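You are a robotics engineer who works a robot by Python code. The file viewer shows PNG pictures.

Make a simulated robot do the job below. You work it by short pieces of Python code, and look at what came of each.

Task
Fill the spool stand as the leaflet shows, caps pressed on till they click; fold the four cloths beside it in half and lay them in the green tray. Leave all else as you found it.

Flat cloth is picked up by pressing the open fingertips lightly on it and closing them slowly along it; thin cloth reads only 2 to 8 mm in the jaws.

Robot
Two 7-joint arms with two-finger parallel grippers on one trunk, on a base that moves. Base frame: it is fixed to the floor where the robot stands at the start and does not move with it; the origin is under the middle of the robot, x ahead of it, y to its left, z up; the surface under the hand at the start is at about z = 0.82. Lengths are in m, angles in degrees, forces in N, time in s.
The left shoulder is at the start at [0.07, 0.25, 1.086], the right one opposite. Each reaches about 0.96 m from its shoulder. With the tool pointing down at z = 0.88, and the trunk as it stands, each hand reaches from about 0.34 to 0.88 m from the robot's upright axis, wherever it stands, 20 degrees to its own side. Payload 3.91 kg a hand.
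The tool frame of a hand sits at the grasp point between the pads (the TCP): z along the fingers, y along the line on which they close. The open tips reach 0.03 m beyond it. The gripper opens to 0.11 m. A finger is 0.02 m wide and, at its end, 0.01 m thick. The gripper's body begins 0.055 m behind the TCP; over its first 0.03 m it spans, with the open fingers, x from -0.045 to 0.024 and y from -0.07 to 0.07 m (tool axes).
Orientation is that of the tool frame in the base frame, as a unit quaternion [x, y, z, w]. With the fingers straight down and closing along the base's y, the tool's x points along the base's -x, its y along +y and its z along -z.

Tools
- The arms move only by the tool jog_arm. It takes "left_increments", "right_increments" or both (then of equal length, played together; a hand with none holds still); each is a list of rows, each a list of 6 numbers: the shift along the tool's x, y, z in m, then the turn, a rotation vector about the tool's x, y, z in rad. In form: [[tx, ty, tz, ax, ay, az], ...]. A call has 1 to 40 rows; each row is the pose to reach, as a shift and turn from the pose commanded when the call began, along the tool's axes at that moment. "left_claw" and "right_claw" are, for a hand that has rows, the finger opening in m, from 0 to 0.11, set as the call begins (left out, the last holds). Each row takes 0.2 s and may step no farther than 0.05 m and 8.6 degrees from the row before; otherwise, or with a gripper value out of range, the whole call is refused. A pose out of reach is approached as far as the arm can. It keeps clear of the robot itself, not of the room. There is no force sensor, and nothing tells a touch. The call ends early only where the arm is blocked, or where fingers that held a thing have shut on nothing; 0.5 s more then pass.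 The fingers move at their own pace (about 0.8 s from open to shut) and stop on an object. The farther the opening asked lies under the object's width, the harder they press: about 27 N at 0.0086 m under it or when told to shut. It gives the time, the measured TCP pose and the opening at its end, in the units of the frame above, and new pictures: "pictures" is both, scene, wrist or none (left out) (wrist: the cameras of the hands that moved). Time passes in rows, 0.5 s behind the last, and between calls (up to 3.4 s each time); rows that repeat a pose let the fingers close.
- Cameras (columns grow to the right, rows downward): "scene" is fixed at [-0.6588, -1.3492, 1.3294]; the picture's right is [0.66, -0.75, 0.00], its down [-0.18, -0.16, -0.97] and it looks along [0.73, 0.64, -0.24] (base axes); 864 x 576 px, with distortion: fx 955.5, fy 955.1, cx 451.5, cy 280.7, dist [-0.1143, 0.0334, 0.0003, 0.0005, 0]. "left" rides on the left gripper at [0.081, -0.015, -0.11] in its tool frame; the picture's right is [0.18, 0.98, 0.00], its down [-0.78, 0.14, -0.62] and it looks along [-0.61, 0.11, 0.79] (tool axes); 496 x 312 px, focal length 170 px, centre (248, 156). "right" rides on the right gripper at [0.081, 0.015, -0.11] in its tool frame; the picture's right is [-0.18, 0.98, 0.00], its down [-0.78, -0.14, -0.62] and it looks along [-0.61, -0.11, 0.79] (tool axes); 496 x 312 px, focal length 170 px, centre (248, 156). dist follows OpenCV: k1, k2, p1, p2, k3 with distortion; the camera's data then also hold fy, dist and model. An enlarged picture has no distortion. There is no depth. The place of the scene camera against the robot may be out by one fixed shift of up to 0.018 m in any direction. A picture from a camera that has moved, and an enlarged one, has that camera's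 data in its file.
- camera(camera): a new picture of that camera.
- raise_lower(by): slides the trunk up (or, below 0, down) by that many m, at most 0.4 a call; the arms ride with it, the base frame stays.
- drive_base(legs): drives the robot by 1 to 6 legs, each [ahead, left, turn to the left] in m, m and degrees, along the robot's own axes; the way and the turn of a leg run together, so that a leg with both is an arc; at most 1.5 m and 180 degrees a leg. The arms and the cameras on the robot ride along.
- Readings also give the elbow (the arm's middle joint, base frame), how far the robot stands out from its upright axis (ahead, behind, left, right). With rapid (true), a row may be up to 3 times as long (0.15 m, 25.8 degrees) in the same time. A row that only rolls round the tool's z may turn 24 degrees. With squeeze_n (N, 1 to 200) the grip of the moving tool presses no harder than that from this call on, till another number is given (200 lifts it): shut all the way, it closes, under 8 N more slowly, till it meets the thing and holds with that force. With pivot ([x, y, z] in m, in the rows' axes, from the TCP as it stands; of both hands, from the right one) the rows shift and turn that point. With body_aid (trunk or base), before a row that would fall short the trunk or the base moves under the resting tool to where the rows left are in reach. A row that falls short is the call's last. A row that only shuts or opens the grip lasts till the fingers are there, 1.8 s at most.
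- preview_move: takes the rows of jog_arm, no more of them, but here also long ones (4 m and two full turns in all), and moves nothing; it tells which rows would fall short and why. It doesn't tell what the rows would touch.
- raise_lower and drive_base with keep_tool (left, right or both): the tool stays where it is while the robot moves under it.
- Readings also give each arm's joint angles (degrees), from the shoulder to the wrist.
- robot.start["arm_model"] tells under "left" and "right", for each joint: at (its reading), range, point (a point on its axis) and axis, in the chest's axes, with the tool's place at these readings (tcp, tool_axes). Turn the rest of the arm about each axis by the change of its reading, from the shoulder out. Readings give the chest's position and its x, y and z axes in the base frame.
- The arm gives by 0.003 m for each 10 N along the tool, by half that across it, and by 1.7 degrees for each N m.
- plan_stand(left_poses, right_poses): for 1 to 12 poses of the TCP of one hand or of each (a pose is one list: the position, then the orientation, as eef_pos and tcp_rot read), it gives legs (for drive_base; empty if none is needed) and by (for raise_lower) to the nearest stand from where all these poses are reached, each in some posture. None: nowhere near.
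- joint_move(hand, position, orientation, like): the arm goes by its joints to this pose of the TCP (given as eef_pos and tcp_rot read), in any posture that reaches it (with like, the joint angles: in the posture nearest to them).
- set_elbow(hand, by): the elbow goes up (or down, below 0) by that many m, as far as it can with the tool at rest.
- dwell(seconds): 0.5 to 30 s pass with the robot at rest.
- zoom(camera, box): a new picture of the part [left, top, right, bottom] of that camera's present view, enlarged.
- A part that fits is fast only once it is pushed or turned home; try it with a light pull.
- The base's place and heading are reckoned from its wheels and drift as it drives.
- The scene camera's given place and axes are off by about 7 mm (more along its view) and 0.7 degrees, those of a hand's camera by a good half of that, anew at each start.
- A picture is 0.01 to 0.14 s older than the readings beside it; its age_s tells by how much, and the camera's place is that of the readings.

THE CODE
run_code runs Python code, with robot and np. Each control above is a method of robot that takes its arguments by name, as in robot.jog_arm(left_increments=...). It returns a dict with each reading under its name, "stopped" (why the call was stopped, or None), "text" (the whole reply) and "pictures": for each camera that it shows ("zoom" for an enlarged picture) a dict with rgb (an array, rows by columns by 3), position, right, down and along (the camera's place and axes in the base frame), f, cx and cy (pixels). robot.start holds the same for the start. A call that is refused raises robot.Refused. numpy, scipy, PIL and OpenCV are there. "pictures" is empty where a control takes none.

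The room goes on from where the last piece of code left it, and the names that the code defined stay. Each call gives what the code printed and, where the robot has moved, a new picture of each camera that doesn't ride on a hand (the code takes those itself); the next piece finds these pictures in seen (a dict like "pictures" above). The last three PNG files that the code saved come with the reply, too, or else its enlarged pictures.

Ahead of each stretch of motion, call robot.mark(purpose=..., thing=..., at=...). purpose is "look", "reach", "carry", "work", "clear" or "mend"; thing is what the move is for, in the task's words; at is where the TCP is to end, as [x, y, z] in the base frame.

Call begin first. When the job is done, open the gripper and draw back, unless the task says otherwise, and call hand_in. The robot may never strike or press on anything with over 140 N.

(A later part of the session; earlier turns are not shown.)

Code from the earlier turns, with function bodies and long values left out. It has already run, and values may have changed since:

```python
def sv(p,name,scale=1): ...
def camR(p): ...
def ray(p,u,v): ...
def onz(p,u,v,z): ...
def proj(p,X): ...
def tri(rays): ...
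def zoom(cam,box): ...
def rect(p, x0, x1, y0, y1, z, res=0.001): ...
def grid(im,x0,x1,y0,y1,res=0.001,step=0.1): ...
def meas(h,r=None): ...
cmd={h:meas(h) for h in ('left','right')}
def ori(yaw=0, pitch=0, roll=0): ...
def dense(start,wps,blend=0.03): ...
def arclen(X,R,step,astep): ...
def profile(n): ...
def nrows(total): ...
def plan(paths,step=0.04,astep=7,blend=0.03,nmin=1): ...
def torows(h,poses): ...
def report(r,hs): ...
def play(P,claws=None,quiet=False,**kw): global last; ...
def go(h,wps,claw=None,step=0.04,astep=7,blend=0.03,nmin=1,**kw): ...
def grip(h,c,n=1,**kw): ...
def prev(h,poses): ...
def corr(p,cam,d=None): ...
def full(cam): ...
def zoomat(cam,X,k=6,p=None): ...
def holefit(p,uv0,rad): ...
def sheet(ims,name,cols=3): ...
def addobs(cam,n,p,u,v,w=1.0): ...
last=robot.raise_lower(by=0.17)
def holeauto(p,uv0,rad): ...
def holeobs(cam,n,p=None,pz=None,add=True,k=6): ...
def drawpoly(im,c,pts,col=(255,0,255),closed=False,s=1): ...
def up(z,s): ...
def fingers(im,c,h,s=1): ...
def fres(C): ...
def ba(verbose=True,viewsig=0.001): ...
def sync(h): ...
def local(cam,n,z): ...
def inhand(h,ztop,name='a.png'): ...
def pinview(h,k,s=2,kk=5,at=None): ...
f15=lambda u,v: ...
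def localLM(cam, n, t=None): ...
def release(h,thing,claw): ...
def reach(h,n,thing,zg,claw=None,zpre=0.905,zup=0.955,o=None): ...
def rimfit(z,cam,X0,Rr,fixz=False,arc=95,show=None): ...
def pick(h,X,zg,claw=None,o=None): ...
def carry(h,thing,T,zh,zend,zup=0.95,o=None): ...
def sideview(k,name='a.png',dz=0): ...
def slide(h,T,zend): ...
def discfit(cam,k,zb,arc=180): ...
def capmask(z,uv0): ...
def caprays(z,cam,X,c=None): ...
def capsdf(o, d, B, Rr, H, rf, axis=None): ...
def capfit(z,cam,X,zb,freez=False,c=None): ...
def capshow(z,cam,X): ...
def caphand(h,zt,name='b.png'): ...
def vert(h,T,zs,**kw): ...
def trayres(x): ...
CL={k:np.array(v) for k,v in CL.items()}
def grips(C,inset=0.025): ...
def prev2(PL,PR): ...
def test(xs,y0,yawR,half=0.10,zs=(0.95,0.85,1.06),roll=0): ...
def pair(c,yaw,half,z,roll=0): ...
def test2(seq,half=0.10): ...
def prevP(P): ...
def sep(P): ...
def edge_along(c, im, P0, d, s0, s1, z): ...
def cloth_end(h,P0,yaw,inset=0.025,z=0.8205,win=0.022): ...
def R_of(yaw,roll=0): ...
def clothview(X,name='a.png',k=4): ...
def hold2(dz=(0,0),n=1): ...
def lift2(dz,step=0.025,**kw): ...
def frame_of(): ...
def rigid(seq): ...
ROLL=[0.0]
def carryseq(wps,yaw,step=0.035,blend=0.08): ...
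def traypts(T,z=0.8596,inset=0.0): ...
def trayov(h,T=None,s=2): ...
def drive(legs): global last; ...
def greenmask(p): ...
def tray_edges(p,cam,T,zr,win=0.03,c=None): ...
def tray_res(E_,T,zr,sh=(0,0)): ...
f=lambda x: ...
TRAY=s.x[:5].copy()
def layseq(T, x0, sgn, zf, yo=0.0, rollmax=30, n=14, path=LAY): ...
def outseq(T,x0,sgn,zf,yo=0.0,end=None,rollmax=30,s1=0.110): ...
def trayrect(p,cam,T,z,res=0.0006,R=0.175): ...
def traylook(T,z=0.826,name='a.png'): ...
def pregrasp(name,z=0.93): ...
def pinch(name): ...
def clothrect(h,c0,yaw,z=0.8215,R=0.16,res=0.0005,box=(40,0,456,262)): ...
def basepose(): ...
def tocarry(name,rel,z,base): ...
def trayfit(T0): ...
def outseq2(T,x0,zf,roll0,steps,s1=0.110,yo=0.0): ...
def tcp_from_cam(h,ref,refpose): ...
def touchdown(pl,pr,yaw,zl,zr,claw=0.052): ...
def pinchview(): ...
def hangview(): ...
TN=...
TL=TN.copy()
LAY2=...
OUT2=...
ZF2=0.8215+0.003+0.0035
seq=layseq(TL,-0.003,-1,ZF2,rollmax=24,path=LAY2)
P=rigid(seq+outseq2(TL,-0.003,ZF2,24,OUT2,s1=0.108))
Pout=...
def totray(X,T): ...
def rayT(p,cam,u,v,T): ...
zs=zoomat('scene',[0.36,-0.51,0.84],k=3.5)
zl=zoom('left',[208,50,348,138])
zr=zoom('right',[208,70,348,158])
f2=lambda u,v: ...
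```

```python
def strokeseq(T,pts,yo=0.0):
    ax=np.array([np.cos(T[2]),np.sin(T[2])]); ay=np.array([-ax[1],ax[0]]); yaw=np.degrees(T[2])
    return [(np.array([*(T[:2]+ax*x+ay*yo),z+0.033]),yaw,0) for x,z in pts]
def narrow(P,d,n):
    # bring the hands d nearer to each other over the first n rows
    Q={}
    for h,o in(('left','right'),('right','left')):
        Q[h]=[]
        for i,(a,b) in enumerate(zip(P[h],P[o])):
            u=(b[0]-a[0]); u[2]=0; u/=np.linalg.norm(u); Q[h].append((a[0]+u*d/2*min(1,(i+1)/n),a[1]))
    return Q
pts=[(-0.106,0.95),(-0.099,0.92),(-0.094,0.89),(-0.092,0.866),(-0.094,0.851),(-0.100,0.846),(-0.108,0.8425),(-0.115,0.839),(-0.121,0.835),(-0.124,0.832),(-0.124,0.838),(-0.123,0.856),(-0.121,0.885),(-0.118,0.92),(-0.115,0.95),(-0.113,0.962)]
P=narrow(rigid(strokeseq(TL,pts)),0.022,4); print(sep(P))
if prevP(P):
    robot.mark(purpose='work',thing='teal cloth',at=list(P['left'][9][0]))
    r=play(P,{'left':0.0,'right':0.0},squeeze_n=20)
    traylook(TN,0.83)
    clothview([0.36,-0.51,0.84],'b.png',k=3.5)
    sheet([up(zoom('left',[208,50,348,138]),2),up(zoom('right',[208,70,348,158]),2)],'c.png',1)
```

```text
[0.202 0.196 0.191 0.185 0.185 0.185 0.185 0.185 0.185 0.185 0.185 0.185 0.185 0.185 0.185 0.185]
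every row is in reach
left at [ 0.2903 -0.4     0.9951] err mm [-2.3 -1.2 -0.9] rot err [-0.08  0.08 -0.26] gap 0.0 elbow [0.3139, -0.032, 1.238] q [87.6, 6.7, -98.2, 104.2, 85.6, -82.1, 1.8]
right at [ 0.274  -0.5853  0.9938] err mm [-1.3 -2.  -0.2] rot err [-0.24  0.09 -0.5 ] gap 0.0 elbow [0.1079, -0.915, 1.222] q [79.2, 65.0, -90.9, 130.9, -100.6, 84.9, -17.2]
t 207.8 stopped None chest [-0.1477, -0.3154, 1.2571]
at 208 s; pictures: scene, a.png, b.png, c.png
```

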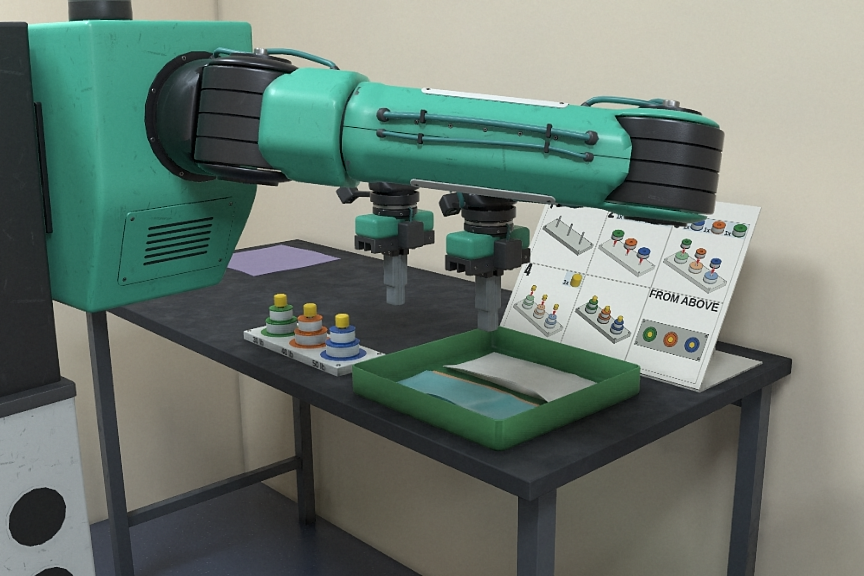

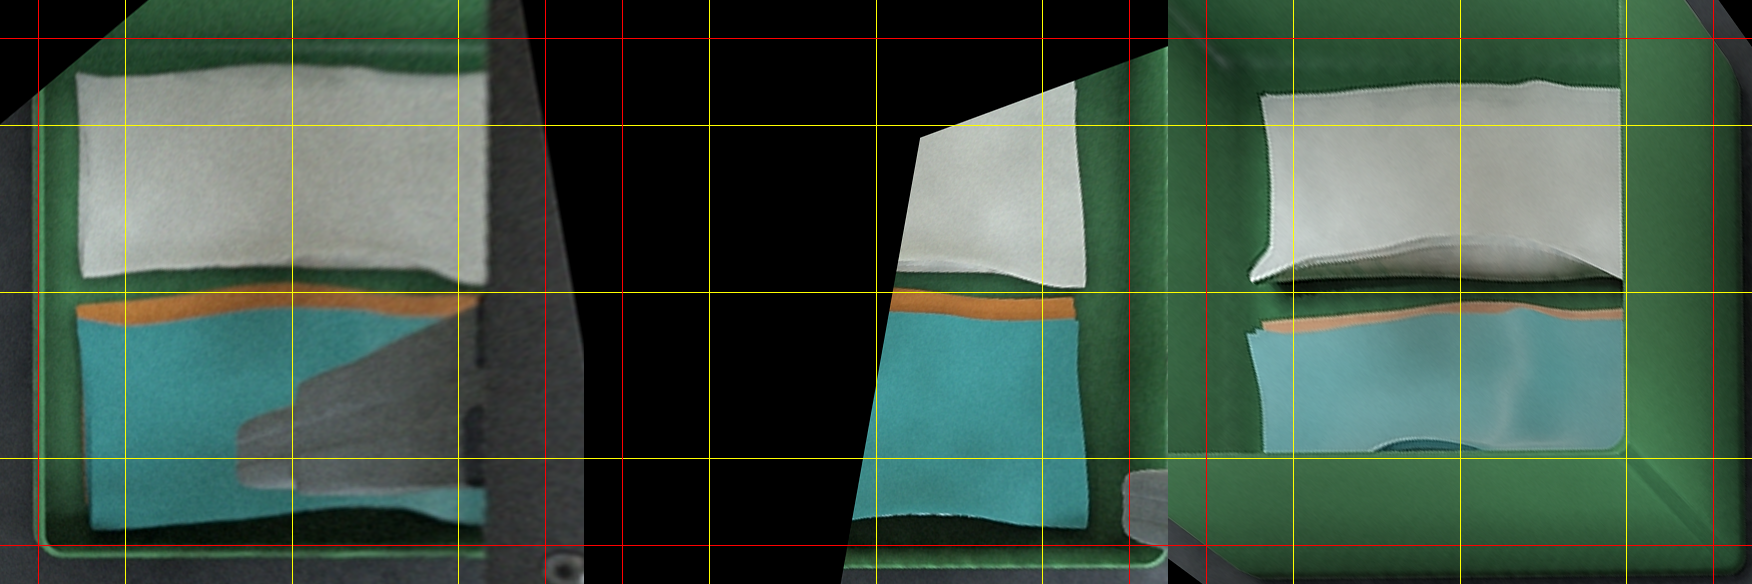

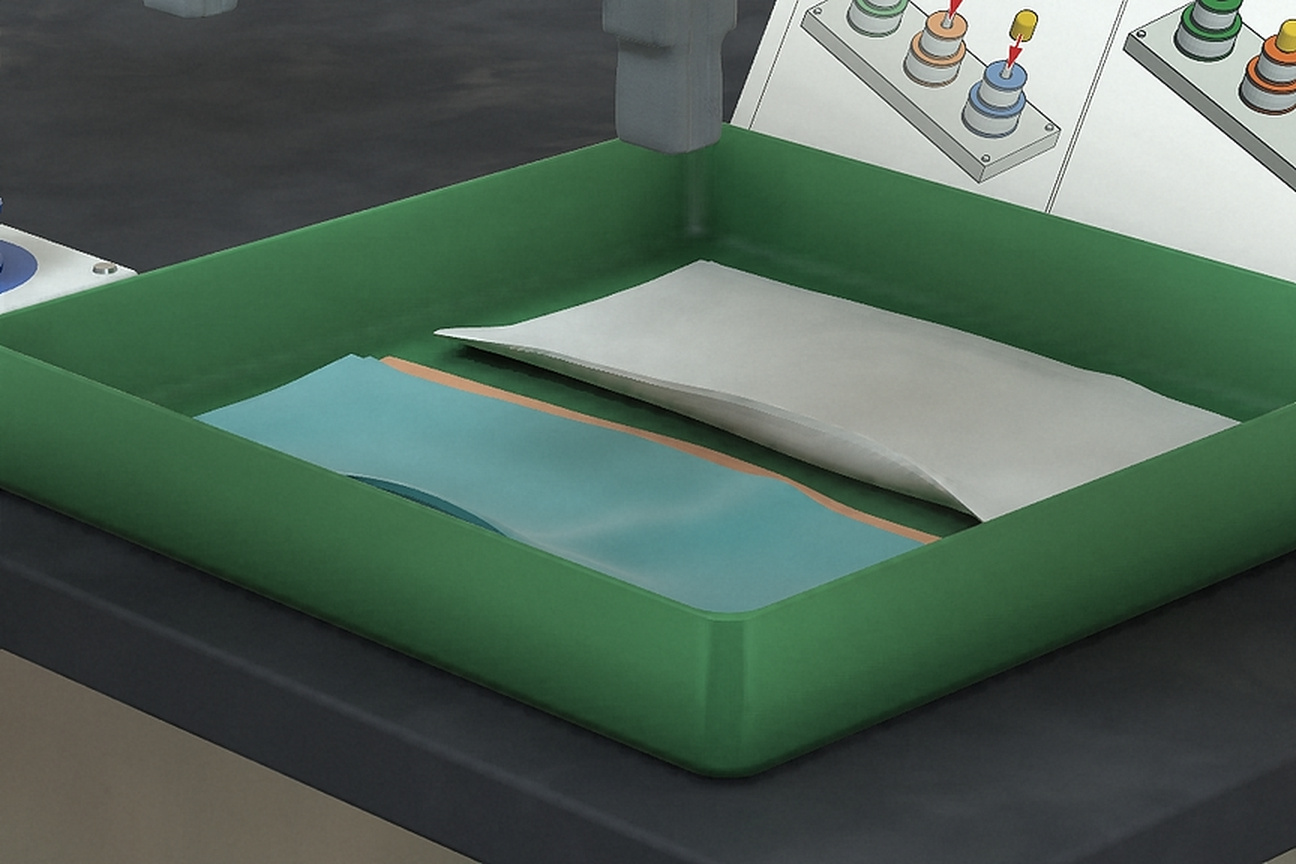

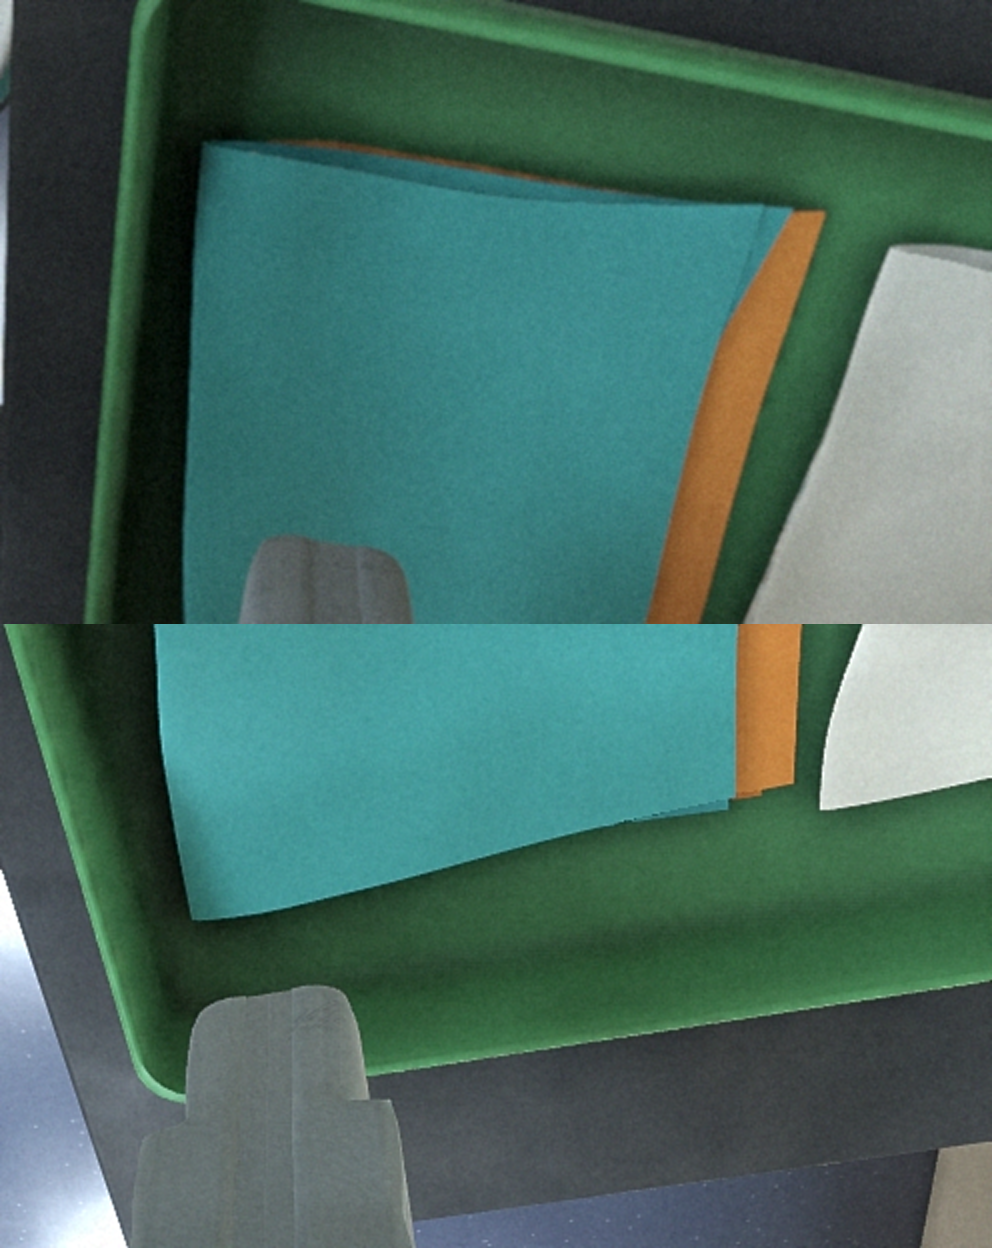

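```python
zs=zoomat('scene',[0.36,-0.51,0.84],k=3.5)
for uv in((360,475),(410,484),(450,500),(490,522)):
    o,d=rayT(zs,'scene',*f15(*uv),TRAY); print(uv,o+d*(-0.128-o[0])/d[0])
sheet([up(zoom('right',[178,0,338,101]),2),up(zoom('left',[178,100,298,176]),2)],'c.png',1)
```

```text
(360, 475) [-0.128   0.0076  0.85  ]
(410, 484) [-0.128  -0.0125  0.8529]
(450, 500) [-0.128  -0.0283  0.8527]
(490, 522) [-0.128  -0.0439  0.8508]
at 208 s; pictures: c.png
```

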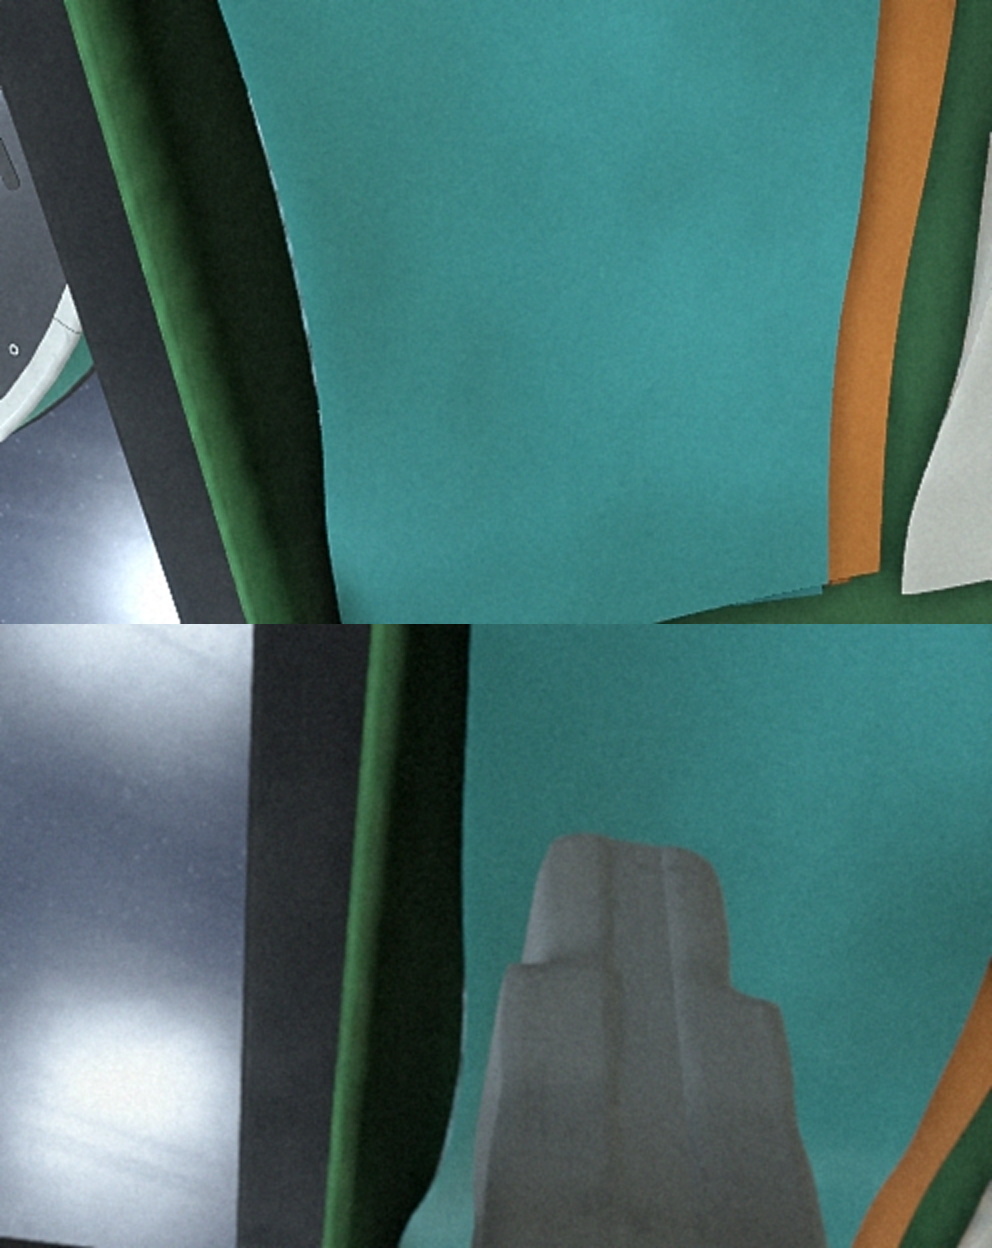

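```python
ax=np.array([np.cos(TL[2]),np.sin(TL[2])]); ay=np.array([-ax[1],ax[0]])
yr=totray(cmd['right'][0],TL)[1]; Rr_=cmd['right'][1]; pl0,Rl_=cmd['left']
pts=[(-0.111,0.955),(-0.108,0.935),(-0.105,0.908),(-0.104,0.880),(-0.105,0.860),(-0.109,0.850),(-0.115,0.843),(-0.121,0.837),(-0.126,0.832),(-0.126,0.838),(-0.124,0.856),(-0.121,0.885),(-0.118,0.92),(-0.115,0.95),(-0.113,0.962)]
w=[0.2,0.55,0.85,1]+[1]*(len(pts)-4); wl=[0.25,0.6,0.9,1]+[1]*(len(pts)-4)
P={'right':[(np.array([*(TL[:2]+ax*x+ay*(yr+(-0.018-yr)*k)),z+0.033]),Rr_) for (x,z),k in zip(pts,w)],
   'left':[(pl0+np.array([*(ay*0.10*k),0]),Rl_) for k in wl]}
print(sep(P))
if prevP(P):
    robot.mark(purpose='work',thing='teal cloth',at=list(P['right'][8][0]))
    r=play(P)
    traylook(TN,0.83)
    clothview([0.36,-0.51,0.84],'b.png',k=3.5)
    sheet([up(zoom('right',[178,30,378,156]),2)],'c.png',1)
```

```text
[0.195 0.204 0.212 0.211 0.211 0.211 0.211 0.211 0.211 0.211 0.211 0.211 0.211 0.211 0.211]
every row is in reach
right at [ 0.2816 -0.5107  0.995 ] err mm [-0.7 -1.7  0. ] rot err [-0.24  0.09 -0.5 ] gap 0.0 elbow [0.1768, -0.866, 1.2081] q [79.0, 52.7, -90.1, 129.2, -100.9, 87.3, -6.9]
left at [ 0.2998 -0.3001  0.9954] err mm [-2.2 -0.9 -0.6] rot err [-0.08  0.08 -0.26] gap 0.0 elbow [0.2931, 0.068, 1.2399] q [87.8, 21.4, -98.7, 114.1, 84.2, -81.9, -2.9]
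t 211.2 stopped None chest [-0.1474, -0.3145, 1.2569]
at 211 s; pictures: scene, a.png, b.png, c.png
```

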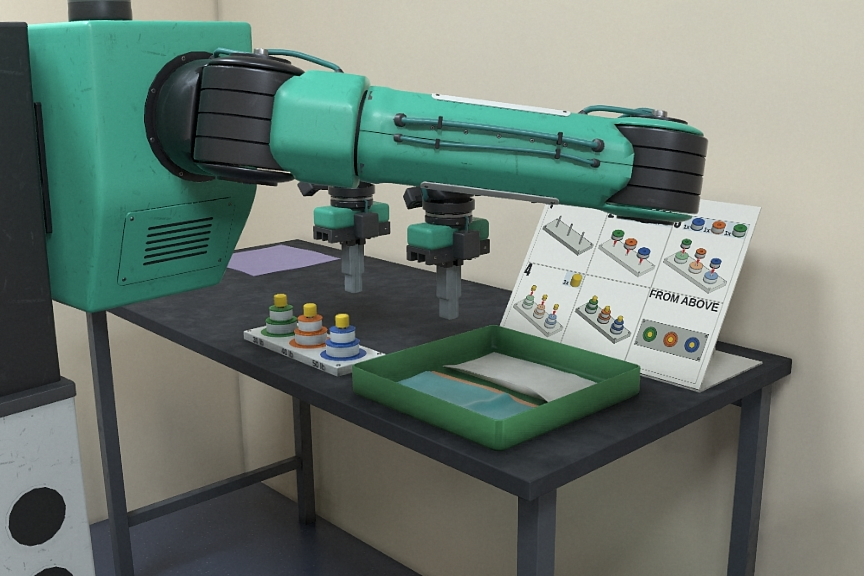

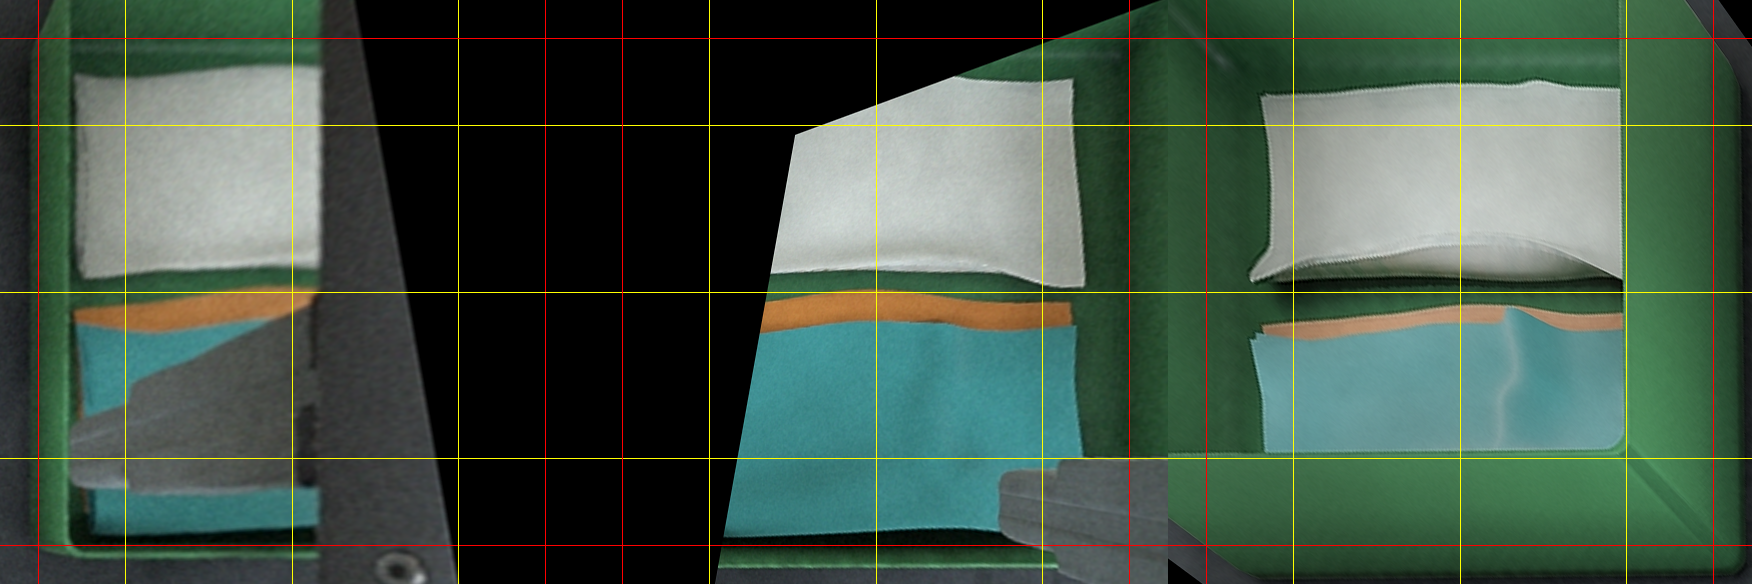

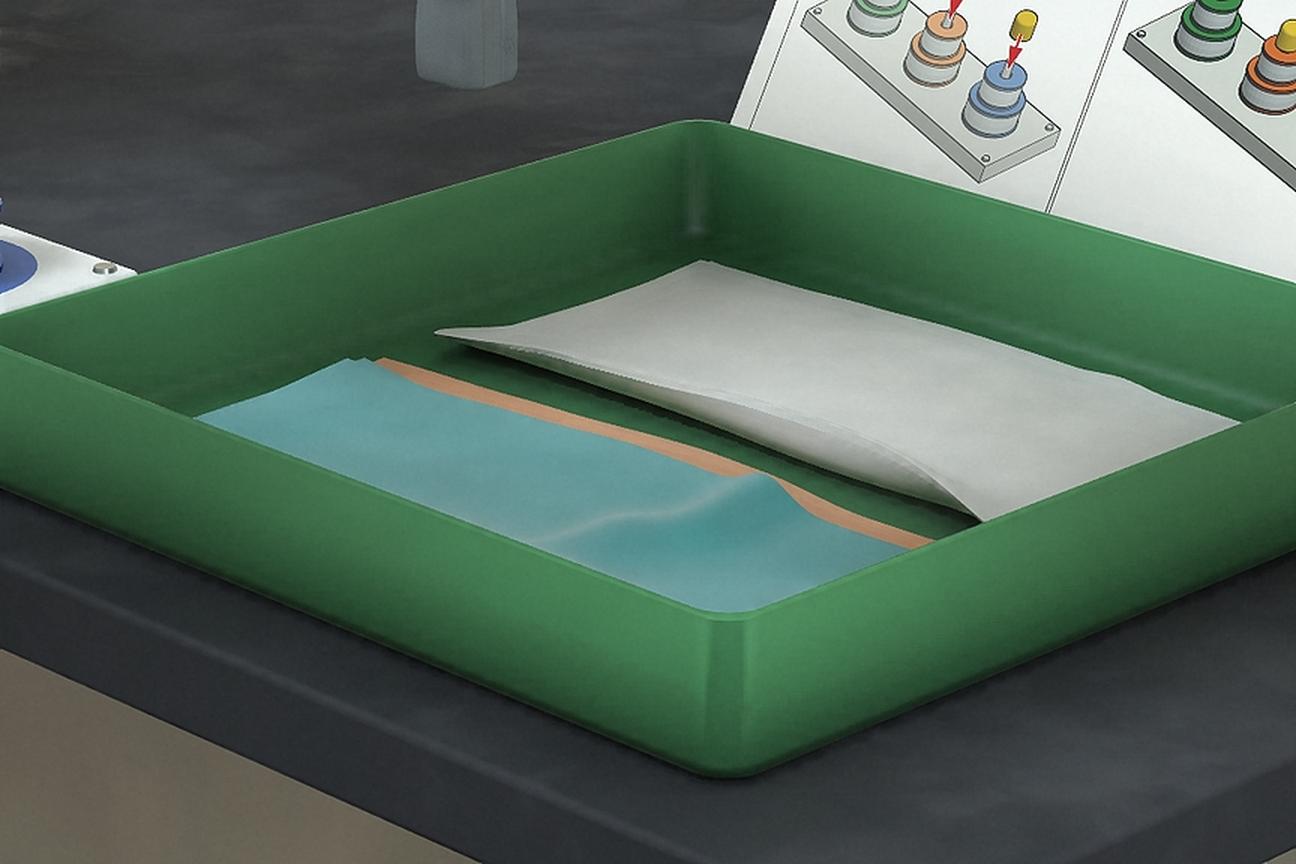

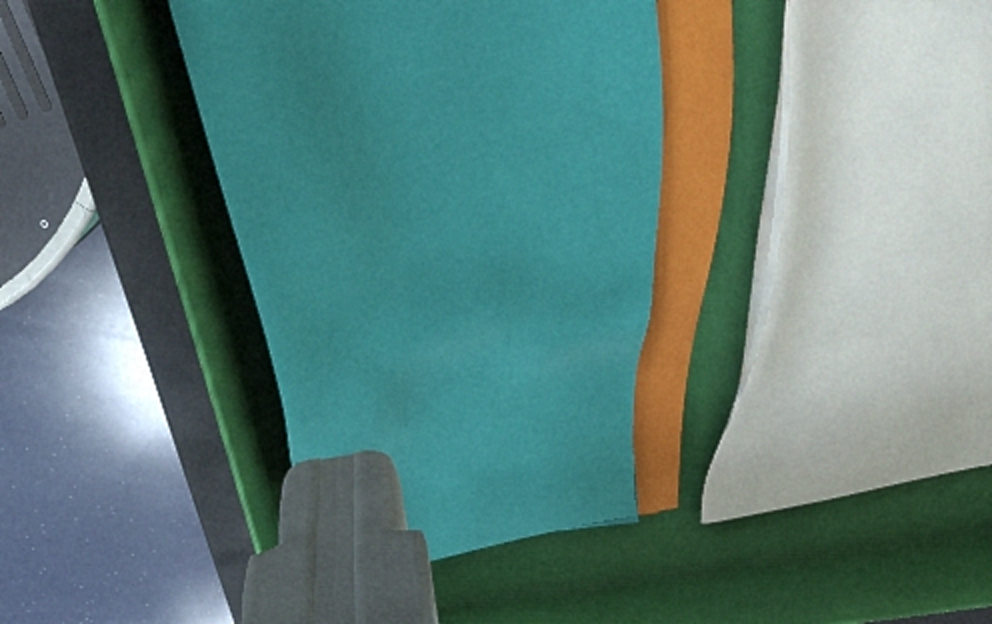

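```python
l,r_,a=grips(CL['purple'])
robot.mark(purpose='reach',thing='purple cloth',at=[*l,0.852])
drive([[0.205,0.70,0]])
for h in cmd: sync(h)
G=pregrasp('purple'); print(last['stands out'])
```

```text
base [0.0465, 0.3855, 0.9]
left at [0.4989 0.4013 0.9953] err mm [-2.2 -0.9 -0.6] rot err [-0.08  0.08 -0.26] gap 0.0 elbow [0.4912, 0.7688, 1.2401] q [87.8, 21.3, -98.7, 114.1, 84.2, -82.0, -2.9]
right at [0.4812 0.1909 0.9947] err mm [-0.7 -1.7  0. ] rot err [-0.24  0.09 -0.5 ] gap 0.0 elbow [0.3781, -0.166, 1.208] q [78.9, 52.7, -90.1, 129.2, -100.9, 87.2, -6.8]
t 215.6 stopped None chest [0.0515, 0.3851, 1.257]
[0.211 0.209 0.208 0.207 0.206 0.205 0.204 0.203 0.202 0.202]
every row is in reach
left at [0.761  0.5978 0.9308] err mm [-0.5 -1.2  0.8] rot err [ 0.24 -0.09 -0.15] gap 0.0449 elbow [0.4691, 0.815, 1.2111] q [83.3, 28.5, -98.9, 69.3, 88.2, -76.6, -52.9]
right at [0.7494 0.3966 0.9298] err mm [-0.1 -0.9 -0.2] rot err [-0.25 -0.07 -0.15] gap 0.0449 elbow [0.5111, 0.1119, 1.1719] q [77.8, 7.2, -89.5, 59.6, -100.4, 83.0, -32.6]
t 218.7 stopped None chest [0.0533, 0.3864, 1.2558]
left far 0.1350 near 0.1156 side 0.0320 [0.7615 0.599 ] -> [0.7716 0.6055]
right far 0.1324 near 0.1170 side 0.0253 [0.7495 0.3975] -> [0.7571 0.3967]
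0.2092898086912644 -3.9607340955636374
[0.77, 0.29, 0.5, 0.35]
at 219 s; pictures: scene, a.png
```

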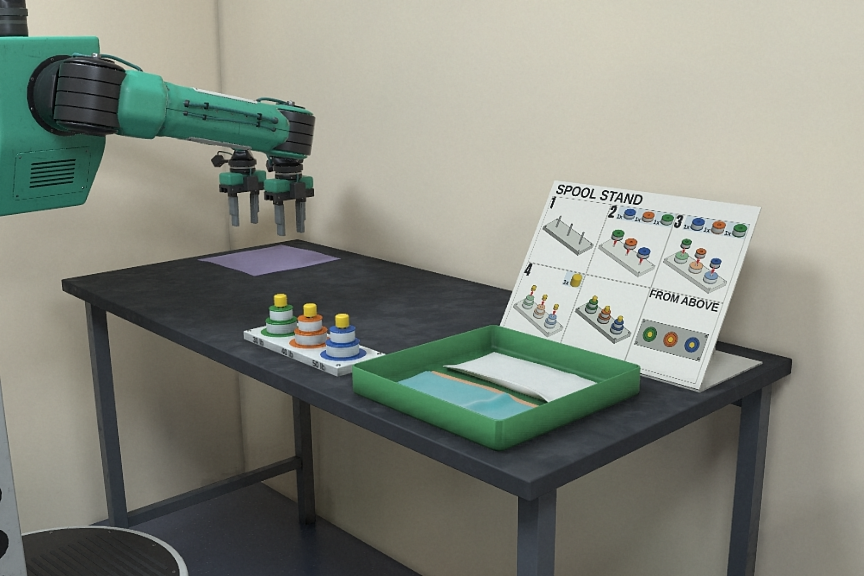

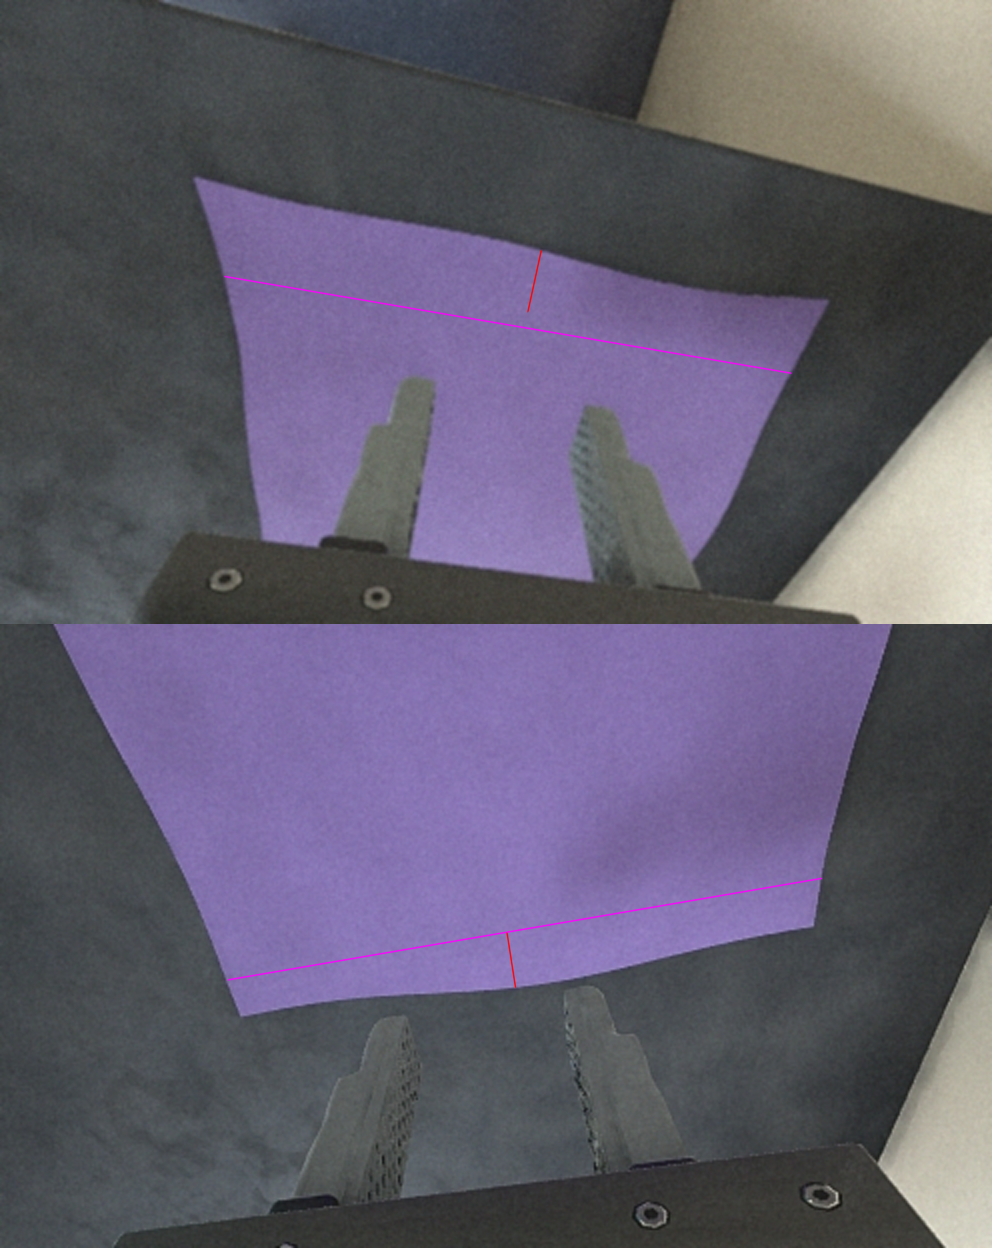

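```python
sync('left'); sync('right')
pl,pr,yw=G
r=touchdown(pl,pr,yw,0.852,0.8493)
d=[meas(h)[0][2]-cmd[h][0][2] for h in('left','right')]
if 0.0015<min(d) and max(d)<0.0038 and not r['stopped']:
    robot.mark(purpose='work',thing='purple cloth',at=list(meas('left')[0]))
    play(hold2(n=6),{'left':0.0,'right':0.0},squeeze_n=7.5)
pinchview()
```

```text
left at [0.7718 0.6061 0.8549] err mm [0.2 0.6 2.9] rot err [-0.17 -0.16  0.4 ] gap 0.0515 elbow [0.4718, 0.7929, 1.1701] q [77.1, 25.0, -100.0, 59.9, 87.1, -70.5, -57.9]
right at [0.7572 0.3974 0.8518] err mm [0.1 0.7 2.5] rot err [ 0.32 -0.17  0.47] gap 0.0517 elbow [0.501, 0.1391, 1.134] q [72.1, 3.3, -91.4, 49.6, -102.3, 76.3, -37.7]
t 220.5 stopped None chest [0.0515, 0.3863, 1.2565]
left at [0.7728 0.6059 0.8548] err mm [1.2 0.4 2.8] rot err [-0.17 -0.16  0.07] gap 0.0029 elbow [0.471, 0.7929, 1.1688] q [76.8, 25.0, -99.4, 59.9, 86.8, -70.7, -58.3]
right at [0.757  0.3979 0.8515] err mm [-0.1  1.2  2.2] rot err [-0.01 -0.16  0.15] gap 0.0029 elbow [0.501, 0.1391, 1.134] q [72.2, 3.2, -91.5, 49.7, -102.4, 76.5, -37.2]
t 225.4 stopped None chest [0.0519, 0.3863, 1.2563]
at 225 s; pictures: scene, a.png, b.png
```

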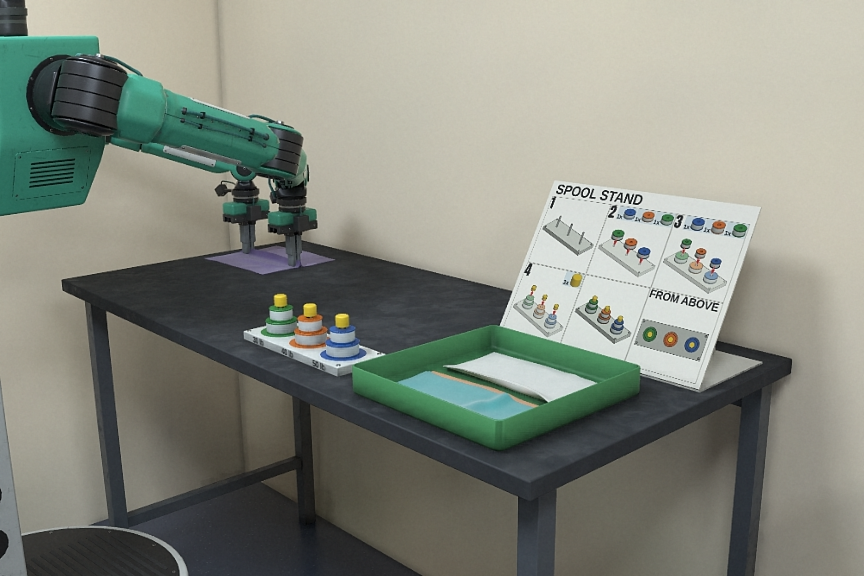

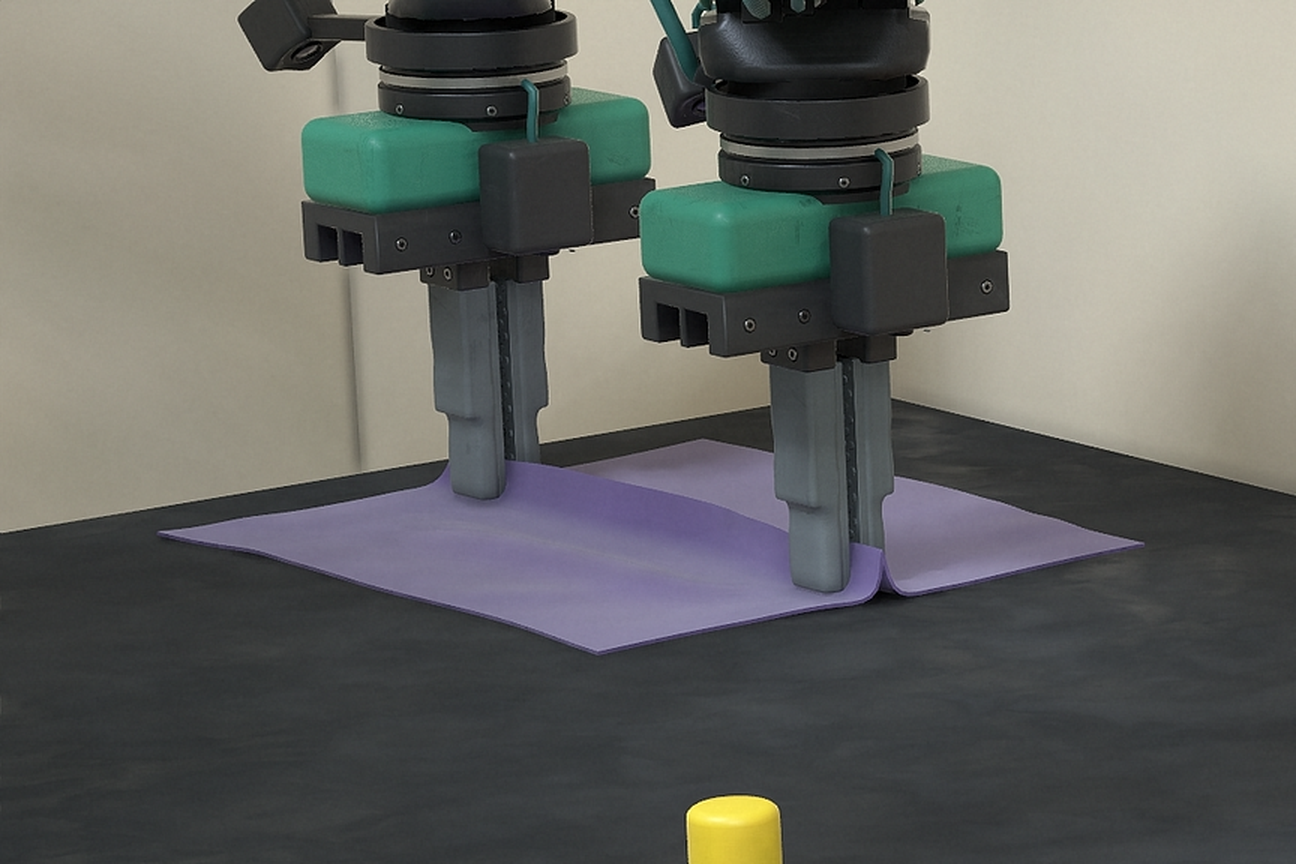

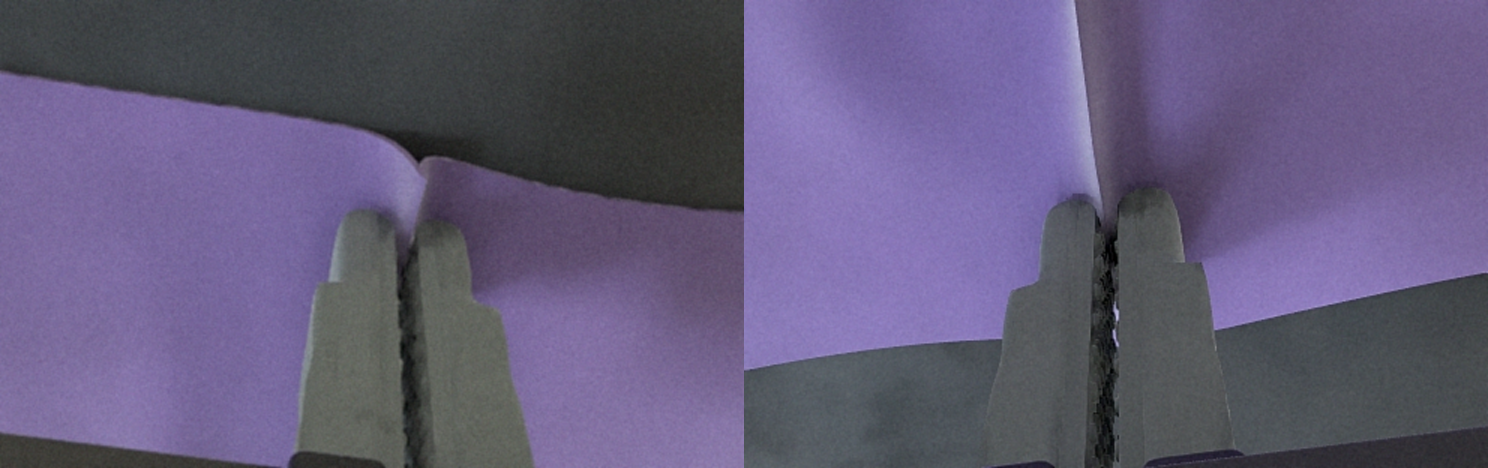

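```python
r=lift2(0.165,squeeze_n=20)
c=(meas('left')[0]+meas('right')[0])/2
clothview(c-[0,0,0.08],'c.png',k=5)
if min(last['left_finger_gap'],last['right_finger_gap'])>0.0015 and not r['stopped']:
    if tocarry('purple',(0.59,-0.19),1.055,(-0.09,-0.32)):
        TN=trayfit(TN); hangview()
```

```text
left at [0.7717 0.6061 1.0168] err mm [ 0.1  0.6 -0.2] rot err [-0.41 -0.23  0.07] gap 0.0026 elbow [0.4679, 0.823, 1.2541] q [90.0, 29.8, -97.3, 69.9, 92.5, -82.6, -54.8]
right at [0.7578 0.3969 1.0143] err mm [0.7 0.2 0. ] rot err [0.34 0.31 0.15] gap 0.0026 elbow [0.518, 0.1079, 1.2172] q [84.0, 7.7, -87.0, 60.8, -96.0, 88.7, -32.4]
t 227.7 stopped None chest [0.0532, 0.3865, 1.2567]
every row is in reach
left at [0.6516 0.2994 1.0586] err mm [ 0.6 -1.2  2.3] rot err [-0.49  0.03  0.06] gap 0.0026 elbow [0.5132, 0.648, 1.2711] q [92.1, 3.7, -93.9, 76.7, 92.9, -86.2, -23.8]
right at [0.6303 0.0911 1.0525] err mm [ 0.9 -1.3 -1.1] rot err [0.59 0.38 0.39] gap 0.0026 elbow [0.3689, -0.1759, 1.2339] q [84.0, 55.0, -83.9, 103.6, -92.6, 91.6, -35.3]
t 231.7 stopped None chest [0.0523, 0.3837, 1.2574]
base [-0.0952, -0.3108, 1.2]
left at [ 0.5111 -0.3966  1.0575] err mm [ 0.6 -1.2  2.3] rot err [-0.49  0.03  0.06] gap 0.0026 elbow [0.371, -0.048, 1.2711] q [92.0, 3.7, -94.0, 76.6, 92.8, -86.2, -23.8]
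right at [ 0.4902 -0.6047  1.0521] err mm [ 0.9 -1.3 -1.1] rot err [0.59 0.38 0.39] gap 0.0026 elbow [0.2311, -0.8728, 1.2341] q [84.0, 55.0, -83.9, 103.7, -92.7, 91.6, -35.2]
t 236.2 stopped None chest [-0.0893, -0.3152, 1.2573]
tray [ 0.3986 -0.499  -0.0999  0.3095  0.3102] -5.7257598651833455 [22 42 24 25] 1.3910436017591747
at 237 s; pictures: scene, c.png, b.png, a.png
```

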